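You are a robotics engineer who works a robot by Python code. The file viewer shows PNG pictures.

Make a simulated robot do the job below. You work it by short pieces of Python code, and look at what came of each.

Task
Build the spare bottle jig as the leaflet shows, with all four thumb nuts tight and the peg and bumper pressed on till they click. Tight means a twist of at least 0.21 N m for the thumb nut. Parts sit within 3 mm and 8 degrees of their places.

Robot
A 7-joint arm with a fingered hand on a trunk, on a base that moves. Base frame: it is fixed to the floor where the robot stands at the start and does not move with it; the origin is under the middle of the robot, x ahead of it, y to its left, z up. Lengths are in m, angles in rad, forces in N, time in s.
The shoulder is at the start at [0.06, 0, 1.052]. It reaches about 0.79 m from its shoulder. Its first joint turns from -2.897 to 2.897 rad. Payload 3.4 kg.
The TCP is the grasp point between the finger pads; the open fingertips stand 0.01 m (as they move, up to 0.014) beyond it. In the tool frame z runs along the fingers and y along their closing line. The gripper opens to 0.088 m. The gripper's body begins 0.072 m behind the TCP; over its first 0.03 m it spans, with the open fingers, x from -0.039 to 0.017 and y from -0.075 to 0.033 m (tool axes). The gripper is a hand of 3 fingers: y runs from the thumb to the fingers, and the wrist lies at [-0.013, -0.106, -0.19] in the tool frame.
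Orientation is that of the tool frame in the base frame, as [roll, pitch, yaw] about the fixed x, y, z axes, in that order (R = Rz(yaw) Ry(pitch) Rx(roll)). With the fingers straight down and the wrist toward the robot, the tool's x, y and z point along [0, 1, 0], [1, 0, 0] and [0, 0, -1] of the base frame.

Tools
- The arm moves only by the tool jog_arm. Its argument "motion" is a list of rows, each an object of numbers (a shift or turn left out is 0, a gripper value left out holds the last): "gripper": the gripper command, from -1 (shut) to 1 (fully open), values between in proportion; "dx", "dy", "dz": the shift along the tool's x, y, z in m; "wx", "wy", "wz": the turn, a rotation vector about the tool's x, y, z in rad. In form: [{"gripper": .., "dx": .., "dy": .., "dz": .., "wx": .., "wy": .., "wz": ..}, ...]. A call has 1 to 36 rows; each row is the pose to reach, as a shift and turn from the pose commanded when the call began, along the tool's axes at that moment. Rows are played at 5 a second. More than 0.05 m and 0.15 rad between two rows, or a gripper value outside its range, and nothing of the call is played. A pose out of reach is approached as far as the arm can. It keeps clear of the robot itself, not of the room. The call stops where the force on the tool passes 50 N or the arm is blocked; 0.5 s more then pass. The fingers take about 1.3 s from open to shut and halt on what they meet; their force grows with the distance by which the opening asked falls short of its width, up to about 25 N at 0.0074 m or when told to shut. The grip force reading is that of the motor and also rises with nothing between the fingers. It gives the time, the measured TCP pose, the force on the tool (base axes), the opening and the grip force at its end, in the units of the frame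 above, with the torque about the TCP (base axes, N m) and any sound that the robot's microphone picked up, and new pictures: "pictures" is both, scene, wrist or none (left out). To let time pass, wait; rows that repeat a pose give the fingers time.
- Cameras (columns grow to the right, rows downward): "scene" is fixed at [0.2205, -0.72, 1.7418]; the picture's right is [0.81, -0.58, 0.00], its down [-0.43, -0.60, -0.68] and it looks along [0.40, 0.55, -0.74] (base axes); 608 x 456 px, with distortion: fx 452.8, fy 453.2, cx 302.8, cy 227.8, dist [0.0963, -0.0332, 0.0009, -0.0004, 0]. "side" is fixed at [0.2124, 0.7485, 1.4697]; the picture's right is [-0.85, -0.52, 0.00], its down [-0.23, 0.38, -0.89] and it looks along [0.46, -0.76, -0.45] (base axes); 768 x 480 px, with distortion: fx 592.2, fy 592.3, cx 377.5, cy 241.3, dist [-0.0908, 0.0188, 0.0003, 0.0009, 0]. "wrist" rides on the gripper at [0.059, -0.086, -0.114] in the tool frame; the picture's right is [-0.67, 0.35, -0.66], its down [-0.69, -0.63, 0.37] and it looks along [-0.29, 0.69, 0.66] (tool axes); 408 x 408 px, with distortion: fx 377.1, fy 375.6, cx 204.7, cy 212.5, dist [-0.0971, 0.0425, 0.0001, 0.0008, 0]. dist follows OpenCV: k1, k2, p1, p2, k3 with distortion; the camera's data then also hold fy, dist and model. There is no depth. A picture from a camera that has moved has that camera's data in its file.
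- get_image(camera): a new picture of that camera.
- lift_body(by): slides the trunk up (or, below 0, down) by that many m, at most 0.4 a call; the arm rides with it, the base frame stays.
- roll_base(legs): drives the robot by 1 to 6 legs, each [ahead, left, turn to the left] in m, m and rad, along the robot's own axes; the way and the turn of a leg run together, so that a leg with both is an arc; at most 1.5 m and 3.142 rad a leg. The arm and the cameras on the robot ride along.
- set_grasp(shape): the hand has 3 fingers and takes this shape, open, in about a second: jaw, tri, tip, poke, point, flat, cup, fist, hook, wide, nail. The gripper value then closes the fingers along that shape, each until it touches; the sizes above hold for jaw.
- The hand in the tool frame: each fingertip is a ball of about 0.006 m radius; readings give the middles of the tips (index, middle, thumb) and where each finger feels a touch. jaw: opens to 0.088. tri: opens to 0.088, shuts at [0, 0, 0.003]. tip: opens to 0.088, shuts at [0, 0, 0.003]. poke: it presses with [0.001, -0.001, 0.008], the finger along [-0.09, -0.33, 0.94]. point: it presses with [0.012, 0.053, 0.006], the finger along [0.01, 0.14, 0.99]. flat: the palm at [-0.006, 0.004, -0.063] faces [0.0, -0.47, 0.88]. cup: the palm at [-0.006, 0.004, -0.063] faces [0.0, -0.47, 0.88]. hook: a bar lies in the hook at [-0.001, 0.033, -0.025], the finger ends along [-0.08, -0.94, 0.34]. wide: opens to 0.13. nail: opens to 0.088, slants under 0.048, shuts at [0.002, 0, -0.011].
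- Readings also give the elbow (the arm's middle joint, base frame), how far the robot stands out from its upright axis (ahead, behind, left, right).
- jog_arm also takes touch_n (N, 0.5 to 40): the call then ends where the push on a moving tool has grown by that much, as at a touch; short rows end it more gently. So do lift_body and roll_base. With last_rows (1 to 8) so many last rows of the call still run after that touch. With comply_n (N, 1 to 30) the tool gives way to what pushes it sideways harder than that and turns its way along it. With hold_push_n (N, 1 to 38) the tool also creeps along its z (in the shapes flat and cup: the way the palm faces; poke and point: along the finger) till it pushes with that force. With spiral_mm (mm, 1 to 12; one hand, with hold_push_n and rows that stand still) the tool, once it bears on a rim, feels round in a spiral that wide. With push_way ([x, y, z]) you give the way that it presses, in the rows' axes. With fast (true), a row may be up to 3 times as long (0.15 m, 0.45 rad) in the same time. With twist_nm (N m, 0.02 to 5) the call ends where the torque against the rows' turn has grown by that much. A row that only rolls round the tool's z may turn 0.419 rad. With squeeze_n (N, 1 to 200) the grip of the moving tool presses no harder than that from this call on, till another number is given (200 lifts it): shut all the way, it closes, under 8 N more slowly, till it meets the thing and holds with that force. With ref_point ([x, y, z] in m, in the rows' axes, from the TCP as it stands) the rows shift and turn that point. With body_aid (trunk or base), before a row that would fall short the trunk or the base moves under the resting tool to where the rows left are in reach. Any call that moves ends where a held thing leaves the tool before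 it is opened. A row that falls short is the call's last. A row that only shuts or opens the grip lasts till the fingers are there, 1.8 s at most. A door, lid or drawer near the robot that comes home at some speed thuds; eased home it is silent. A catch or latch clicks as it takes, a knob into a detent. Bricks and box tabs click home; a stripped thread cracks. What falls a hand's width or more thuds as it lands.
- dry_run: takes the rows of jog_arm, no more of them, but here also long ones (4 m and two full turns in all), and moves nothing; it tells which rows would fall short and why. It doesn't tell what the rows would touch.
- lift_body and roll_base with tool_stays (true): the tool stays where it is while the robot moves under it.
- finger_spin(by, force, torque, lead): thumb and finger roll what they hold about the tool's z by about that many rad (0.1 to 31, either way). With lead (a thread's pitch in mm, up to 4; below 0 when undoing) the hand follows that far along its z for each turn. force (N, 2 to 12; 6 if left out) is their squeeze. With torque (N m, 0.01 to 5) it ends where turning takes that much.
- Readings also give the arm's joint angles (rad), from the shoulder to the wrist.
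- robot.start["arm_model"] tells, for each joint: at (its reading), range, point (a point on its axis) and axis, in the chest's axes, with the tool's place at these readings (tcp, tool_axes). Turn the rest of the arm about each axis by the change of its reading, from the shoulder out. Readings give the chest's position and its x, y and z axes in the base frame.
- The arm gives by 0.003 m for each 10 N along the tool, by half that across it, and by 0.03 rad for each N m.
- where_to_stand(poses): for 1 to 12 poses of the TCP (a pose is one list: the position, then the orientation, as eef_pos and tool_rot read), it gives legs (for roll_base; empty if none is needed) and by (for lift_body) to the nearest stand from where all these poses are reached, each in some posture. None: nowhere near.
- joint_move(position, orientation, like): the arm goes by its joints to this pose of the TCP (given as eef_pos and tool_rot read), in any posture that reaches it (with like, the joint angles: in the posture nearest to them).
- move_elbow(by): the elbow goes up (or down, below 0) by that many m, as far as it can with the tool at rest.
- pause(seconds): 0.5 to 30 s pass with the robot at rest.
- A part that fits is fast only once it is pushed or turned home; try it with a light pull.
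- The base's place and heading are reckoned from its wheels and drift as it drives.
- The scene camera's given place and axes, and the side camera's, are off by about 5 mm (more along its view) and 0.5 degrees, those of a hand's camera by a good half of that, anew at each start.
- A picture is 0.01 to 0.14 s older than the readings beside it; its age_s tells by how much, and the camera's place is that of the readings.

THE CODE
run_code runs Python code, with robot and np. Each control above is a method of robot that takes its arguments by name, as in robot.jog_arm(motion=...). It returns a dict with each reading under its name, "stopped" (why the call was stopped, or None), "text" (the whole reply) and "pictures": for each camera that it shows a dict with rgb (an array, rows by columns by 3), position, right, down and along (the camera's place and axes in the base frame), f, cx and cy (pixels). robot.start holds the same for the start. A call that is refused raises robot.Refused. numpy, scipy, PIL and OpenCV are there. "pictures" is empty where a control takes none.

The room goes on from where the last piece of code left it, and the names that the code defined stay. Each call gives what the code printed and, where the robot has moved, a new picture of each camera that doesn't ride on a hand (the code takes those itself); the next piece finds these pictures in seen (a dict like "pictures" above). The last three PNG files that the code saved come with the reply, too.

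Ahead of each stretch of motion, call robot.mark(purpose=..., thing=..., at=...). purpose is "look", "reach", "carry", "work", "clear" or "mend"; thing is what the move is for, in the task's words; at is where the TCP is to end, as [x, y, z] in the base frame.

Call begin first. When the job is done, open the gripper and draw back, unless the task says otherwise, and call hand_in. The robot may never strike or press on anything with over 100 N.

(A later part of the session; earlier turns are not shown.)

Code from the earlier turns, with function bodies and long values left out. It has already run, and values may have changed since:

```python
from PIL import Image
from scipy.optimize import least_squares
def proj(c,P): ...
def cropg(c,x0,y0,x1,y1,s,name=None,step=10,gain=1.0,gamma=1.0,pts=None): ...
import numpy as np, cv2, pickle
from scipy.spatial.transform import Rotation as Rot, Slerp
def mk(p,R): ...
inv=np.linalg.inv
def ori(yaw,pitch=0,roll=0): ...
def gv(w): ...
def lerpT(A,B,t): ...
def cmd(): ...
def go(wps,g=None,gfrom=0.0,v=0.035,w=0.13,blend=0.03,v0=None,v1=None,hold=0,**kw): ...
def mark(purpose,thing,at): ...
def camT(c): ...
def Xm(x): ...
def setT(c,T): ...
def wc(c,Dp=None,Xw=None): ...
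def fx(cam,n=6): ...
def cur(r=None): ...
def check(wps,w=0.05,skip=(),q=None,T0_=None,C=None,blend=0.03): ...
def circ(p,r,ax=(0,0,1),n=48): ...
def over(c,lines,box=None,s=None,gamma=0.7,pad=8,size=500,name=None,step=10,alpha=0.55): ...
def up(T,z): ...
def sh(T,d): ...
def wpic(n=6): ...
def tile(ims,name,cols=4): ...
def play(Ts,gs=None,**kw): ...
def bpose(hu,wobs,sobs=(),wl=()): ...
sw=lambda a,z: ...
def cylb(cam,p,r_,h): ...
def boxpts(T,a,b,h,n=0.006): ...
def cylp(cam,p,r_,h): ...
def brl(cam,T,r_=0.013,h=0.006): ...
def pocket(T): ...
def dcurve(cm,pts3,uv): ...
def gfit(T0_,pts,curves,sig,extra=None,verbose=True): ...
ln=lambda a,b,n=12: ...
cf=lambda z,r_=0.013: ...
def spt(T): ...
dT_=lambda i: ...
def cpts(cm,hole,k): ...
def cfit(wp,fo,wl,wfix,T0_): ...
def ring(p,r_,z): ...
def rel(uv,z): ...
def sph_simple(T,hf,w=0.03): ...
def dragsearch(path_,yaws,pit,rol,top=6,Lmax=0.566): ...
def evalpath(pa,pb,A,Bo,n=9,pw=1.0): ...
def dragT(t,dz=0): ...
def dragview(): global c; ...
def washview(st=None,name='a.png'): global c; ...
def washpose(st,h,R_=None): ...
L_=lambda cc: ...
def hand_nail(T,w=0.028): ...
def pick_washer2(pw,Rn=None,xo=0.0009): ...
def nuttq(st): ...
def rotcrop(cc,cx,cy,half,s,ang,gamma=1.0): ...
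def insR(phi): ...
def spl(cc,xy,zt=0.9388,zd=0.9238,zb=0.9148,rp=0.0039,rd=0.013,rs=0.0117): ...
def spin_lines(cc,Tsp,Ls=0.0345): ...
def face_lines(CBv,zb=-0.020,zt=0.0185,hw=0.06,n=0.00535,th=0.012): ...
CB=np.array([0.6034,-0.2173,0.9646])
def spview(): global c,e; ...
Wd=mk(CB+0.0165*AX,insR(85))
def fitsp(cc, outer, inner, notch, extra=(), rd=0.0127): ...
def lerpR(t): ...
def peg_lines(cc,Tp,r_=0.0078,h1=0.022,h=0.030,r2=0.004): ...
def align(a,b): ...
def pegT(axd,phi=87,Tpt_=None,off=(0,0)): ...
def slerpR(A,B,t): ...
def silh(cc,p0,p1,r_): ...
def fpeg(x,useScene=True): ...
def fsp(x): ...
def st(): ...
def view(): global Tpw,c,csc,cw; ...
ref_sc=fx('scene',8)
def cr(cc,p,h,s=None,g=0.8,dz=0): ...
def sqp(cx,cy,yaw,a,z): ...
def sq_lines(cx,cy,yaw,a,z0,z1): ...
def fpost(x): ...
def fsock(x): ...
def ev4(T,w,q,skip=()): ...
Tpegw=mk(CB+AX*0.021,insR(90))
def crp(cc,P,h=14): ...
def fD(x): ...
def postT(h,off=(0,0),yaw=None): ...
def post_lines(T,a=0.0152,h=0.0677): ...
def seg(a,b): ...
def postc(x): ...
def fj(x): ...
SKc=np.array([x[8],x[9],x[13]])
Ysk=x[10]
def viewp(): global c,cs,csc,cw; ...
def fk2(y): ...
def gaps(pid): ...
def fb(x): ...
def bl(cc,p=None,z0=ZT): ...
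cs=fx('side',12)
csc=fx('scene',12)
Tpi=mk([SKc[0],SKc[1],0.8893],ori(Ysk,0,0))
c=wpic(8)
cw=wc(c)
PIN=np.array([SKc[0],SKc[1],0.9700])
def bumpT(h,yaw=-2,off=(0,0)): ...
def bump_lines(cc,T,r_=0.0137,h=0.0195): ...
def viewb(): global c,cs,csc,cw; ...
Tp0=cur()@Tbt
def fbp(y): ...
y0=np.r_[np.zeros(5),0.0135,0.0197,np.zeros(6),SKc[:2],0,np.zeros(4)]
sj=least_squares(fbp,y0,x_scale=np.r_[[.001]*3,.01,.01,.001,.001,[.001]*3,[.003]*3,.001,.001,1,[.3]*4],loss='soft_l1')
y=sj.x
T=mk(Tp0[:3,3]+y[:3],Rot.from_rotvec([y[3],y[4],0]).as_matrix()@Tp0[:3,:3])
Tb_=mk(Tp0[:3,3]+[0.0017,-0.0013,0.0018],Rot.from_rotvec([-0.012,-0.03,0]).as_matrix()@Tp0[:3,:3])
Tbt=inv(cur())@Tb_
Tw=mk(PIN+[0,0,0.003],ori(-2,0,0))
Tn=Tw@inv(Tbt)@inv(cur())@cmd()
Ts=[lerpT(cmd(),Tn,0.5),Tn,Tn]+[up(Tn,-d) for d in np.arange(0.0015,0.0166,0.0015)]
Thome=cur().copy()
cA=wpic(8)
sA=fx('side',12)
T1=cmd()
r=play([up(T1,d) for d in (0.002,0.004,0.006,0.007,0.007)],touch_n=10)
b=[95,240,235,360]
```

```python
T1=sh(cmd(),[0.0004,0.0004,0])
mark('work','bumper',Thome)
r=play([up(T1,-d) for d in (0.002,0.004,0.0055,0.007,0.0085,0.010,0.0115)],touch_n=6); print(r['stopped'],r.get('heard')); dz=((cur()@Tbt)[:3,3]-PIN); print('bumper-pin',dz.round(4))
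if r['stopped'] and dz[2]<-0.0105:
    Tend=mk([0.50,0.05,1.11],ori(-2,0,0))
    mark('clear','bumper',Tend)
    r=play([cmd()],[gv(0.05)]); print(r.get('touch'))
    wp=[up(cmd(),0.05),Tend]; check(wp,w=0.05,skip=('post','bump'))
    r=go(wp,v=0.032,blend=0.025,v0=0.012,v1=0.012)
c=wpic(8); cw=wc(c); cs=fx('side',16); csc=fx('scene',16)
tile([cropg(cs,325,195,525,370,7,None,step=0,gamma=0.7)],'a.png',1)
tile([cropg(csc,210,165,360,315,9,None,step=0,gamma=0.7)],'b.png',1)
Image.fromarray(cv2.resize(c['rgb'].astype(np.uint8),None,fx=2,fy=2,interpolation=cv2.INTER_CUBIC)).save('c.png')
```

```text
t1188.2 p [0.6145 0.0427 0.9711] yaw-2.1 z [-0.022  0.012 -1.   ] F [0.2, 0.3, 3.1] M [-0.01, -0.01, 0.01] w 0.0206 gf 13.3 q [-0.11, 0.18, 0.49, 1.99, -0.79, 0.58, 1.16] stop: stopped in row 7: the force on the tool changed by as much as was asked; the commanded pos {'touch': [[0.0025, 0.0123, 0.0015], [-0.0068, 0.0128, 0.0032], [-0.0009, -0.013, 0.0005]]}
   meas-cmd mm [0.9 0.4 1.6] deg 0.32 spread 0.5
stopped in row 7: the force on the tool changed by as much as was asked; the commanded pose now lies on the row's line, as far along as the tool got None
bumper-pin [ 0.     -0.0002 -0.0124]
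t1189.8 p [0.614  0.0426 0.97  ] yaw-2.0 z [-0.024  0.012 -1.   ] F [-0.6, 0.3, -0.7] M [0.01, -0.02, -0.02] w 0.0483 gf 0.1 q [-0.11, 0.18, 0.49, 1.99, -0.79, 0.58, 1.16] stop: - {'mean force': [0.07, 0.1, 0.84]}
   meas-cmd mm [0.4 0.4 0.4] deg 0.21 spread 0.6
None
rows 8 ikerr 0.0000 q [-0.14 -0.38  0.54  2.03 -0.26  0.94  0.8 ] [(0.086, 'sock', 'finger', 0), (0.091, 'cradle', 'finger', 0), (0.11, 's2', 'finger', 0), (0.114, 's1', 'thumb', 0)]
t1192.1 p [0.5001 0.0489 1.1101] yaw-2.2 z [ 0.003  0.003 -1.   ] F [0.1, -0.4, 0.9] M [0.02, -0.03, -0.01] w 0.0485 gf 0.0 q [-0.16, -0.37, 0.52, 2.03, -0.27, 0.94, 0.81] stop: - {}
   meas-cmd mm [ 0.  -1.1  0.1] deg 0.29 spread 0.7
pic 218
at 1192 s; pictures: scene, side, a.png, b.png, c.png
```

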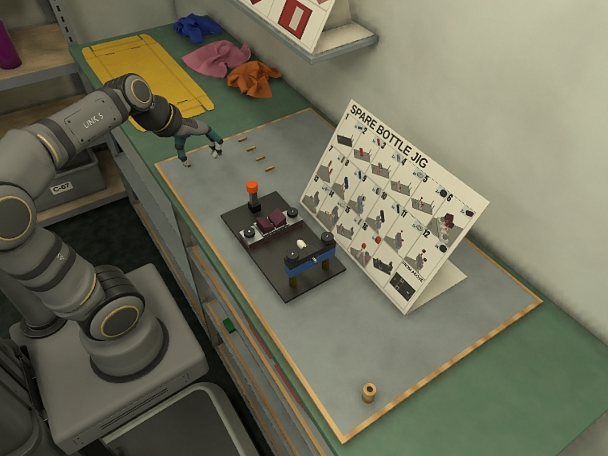

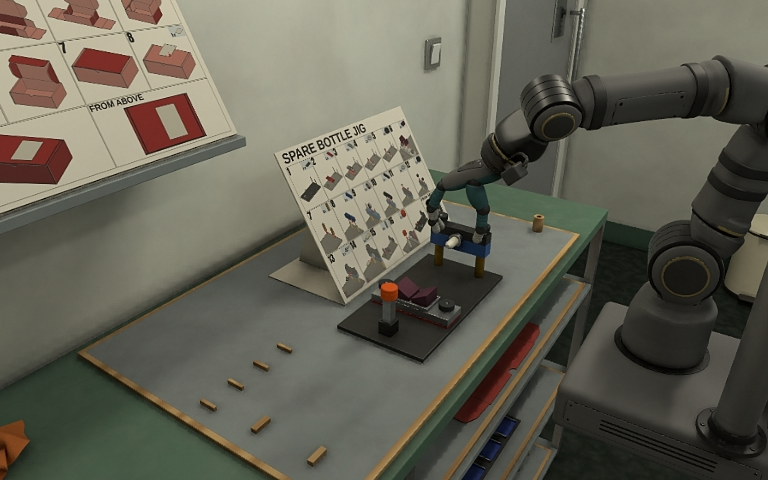

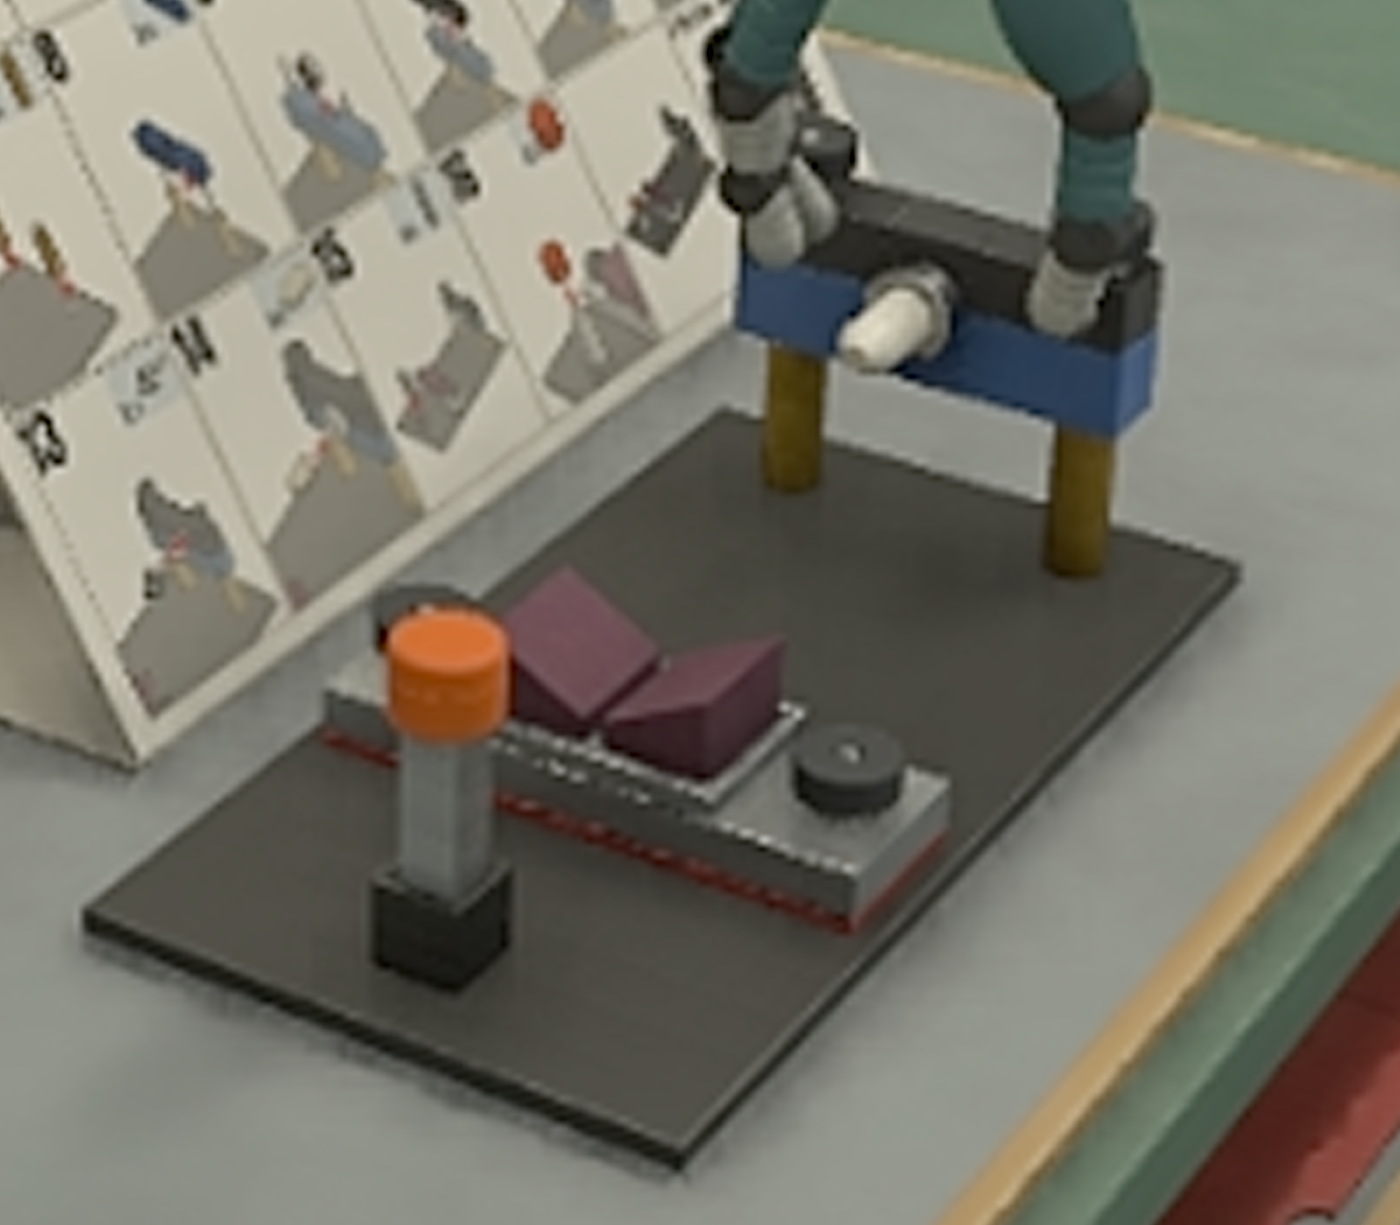

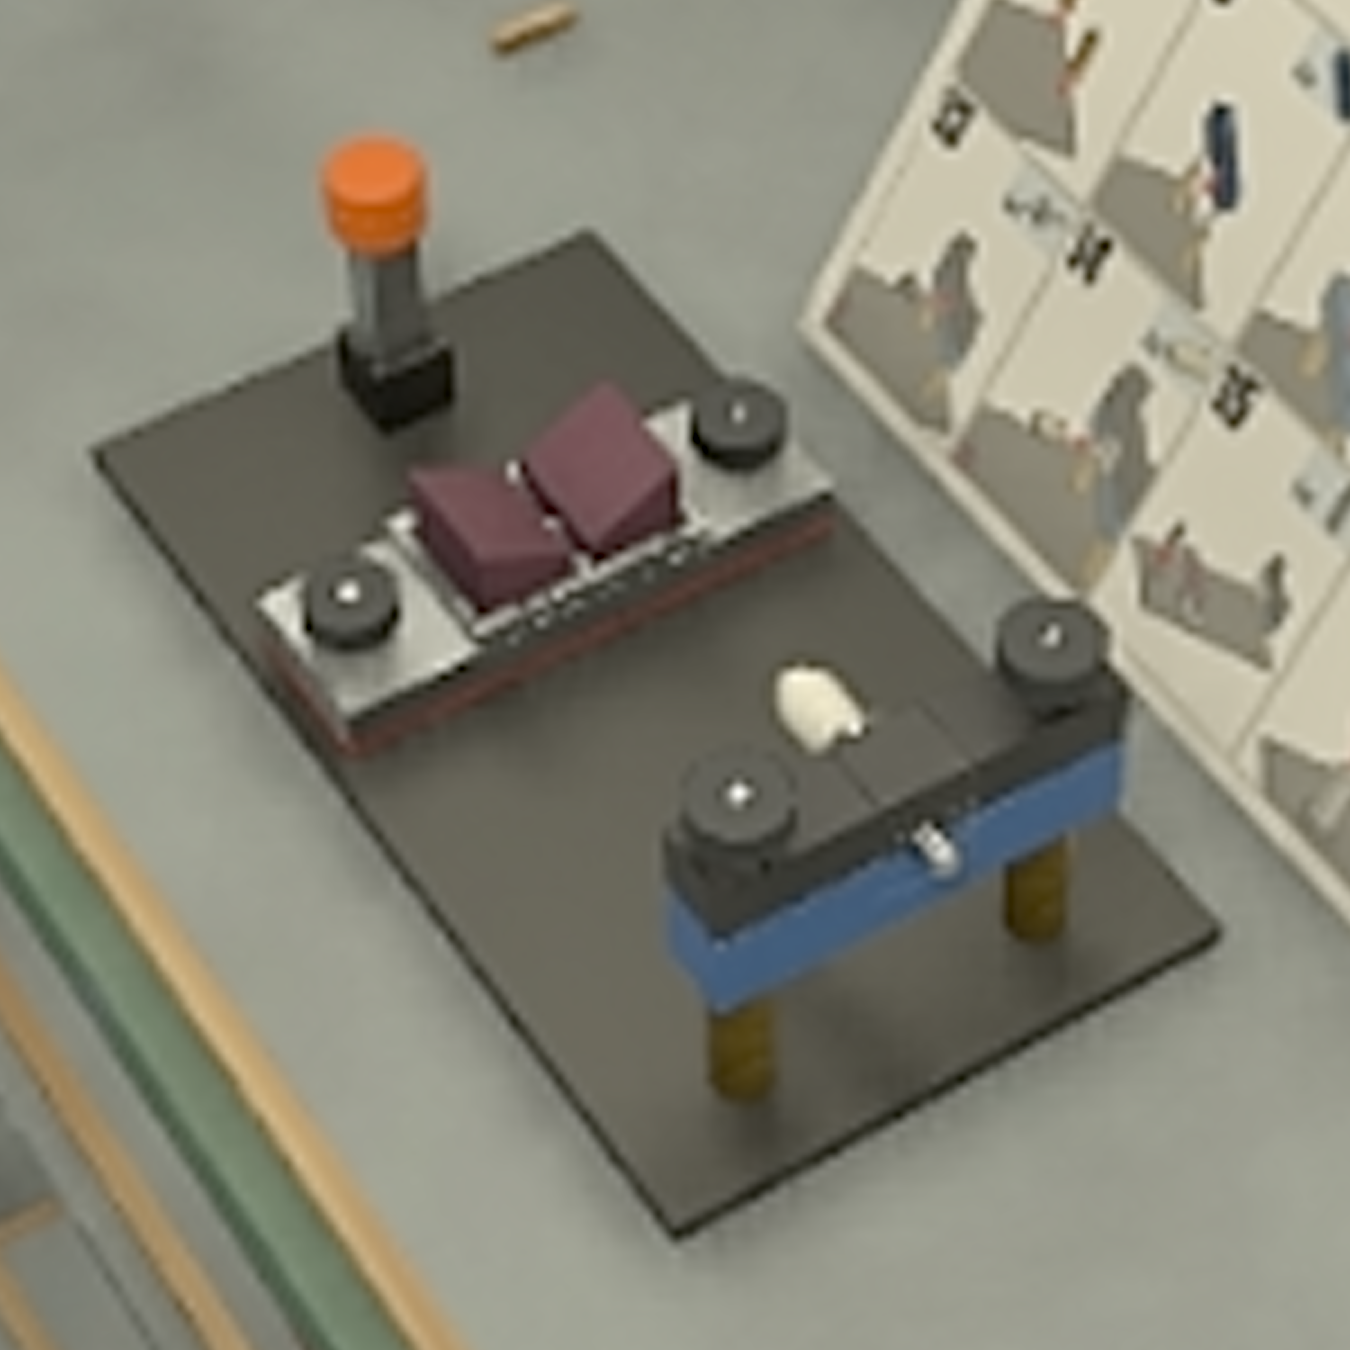

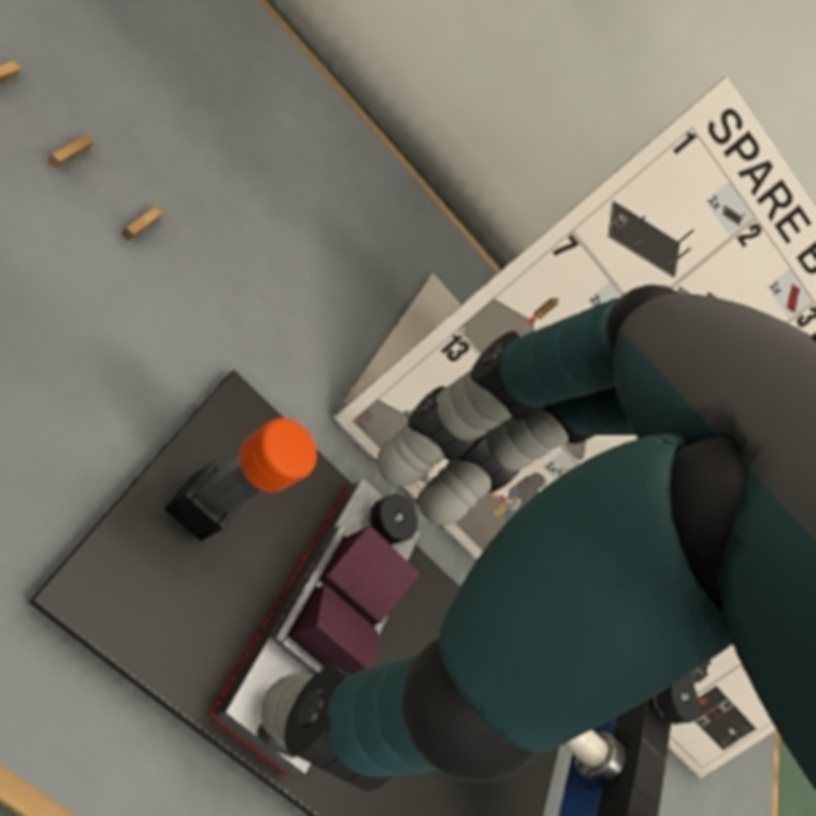

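```python
Tbf=mk([SKc[0],SKc[1],0.9583],ori(0,0,0))
L=lambda cc: post_lines(Tpi,0.0153,0.069)+bump_lines(cc,Tbf)
Lg=lambda cc: peg_lines(cc,Tpegw)+spin_lines(cc,Wd)
tile([over(cs,L(cs),pad=6,size=520,alpha=0.4,step=5),over(csc,L(csc),pad=6,size=520,alpha=0.4,step=5),over(cw,Lg(cw)+face_lines(CB,-0.024,0.018),box=[270,350,330,408],s=9,alpha=0.4),
      cropg(ref_sc,290,235,322,267,16,None,step=5),cropg(csc,290,235,322,267,16,None,step=5),cropg(cw,270,350,330,408,9,None,step=10,gamma=0.7)],'a.png',3)
s0=robot.start['pictures']; 
ims=[]
for k,cc in (('scene',csc),('side',cs)):
    if k in s0:
        a=s0[k]['rgb'].astype(float); b=cc['rgb'].astype(float); a*=b.mean()/a.mean(); ims.append(np.clip(np.abs(a-b)*3,0,255).astype(np.uint8))
tile(ims,'b.png',2)
```

```text
at 1192 s; pictures: a.png, b.png
```

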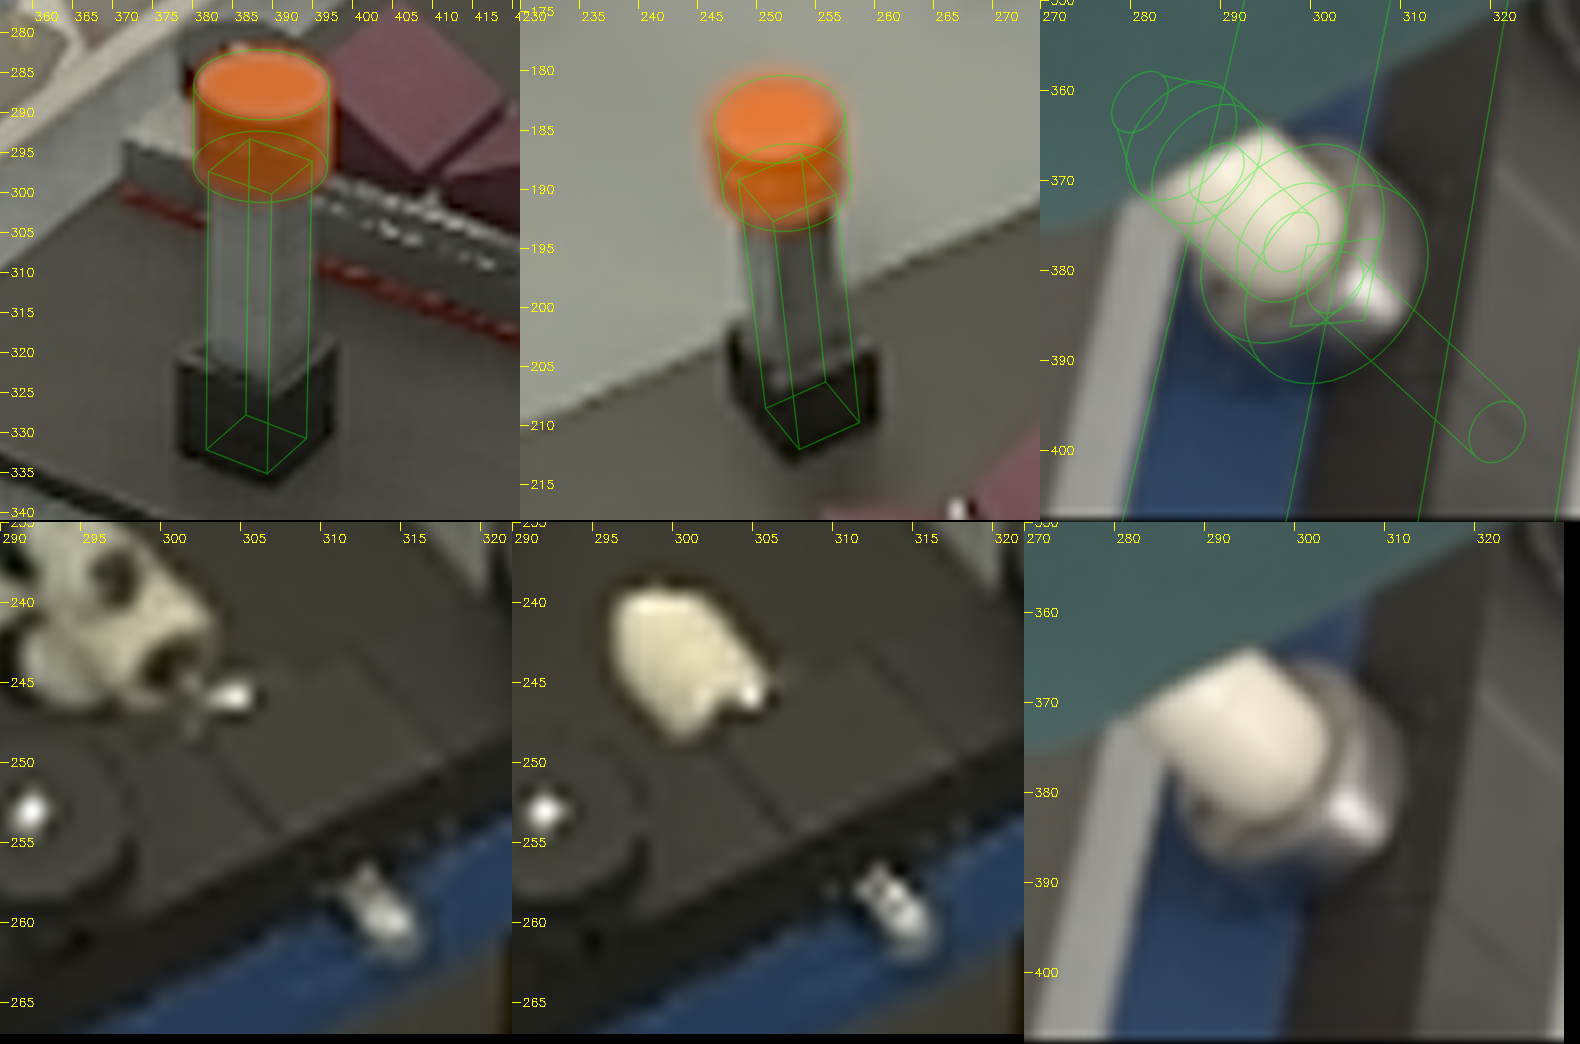

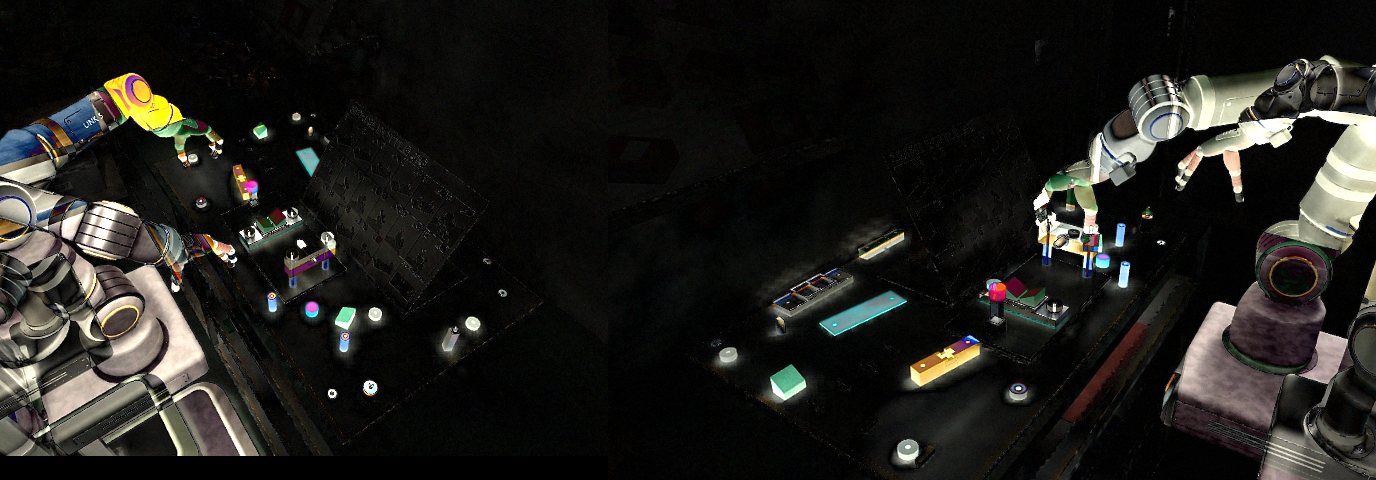

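Request:
hand_in()

```text
Handed in.
```

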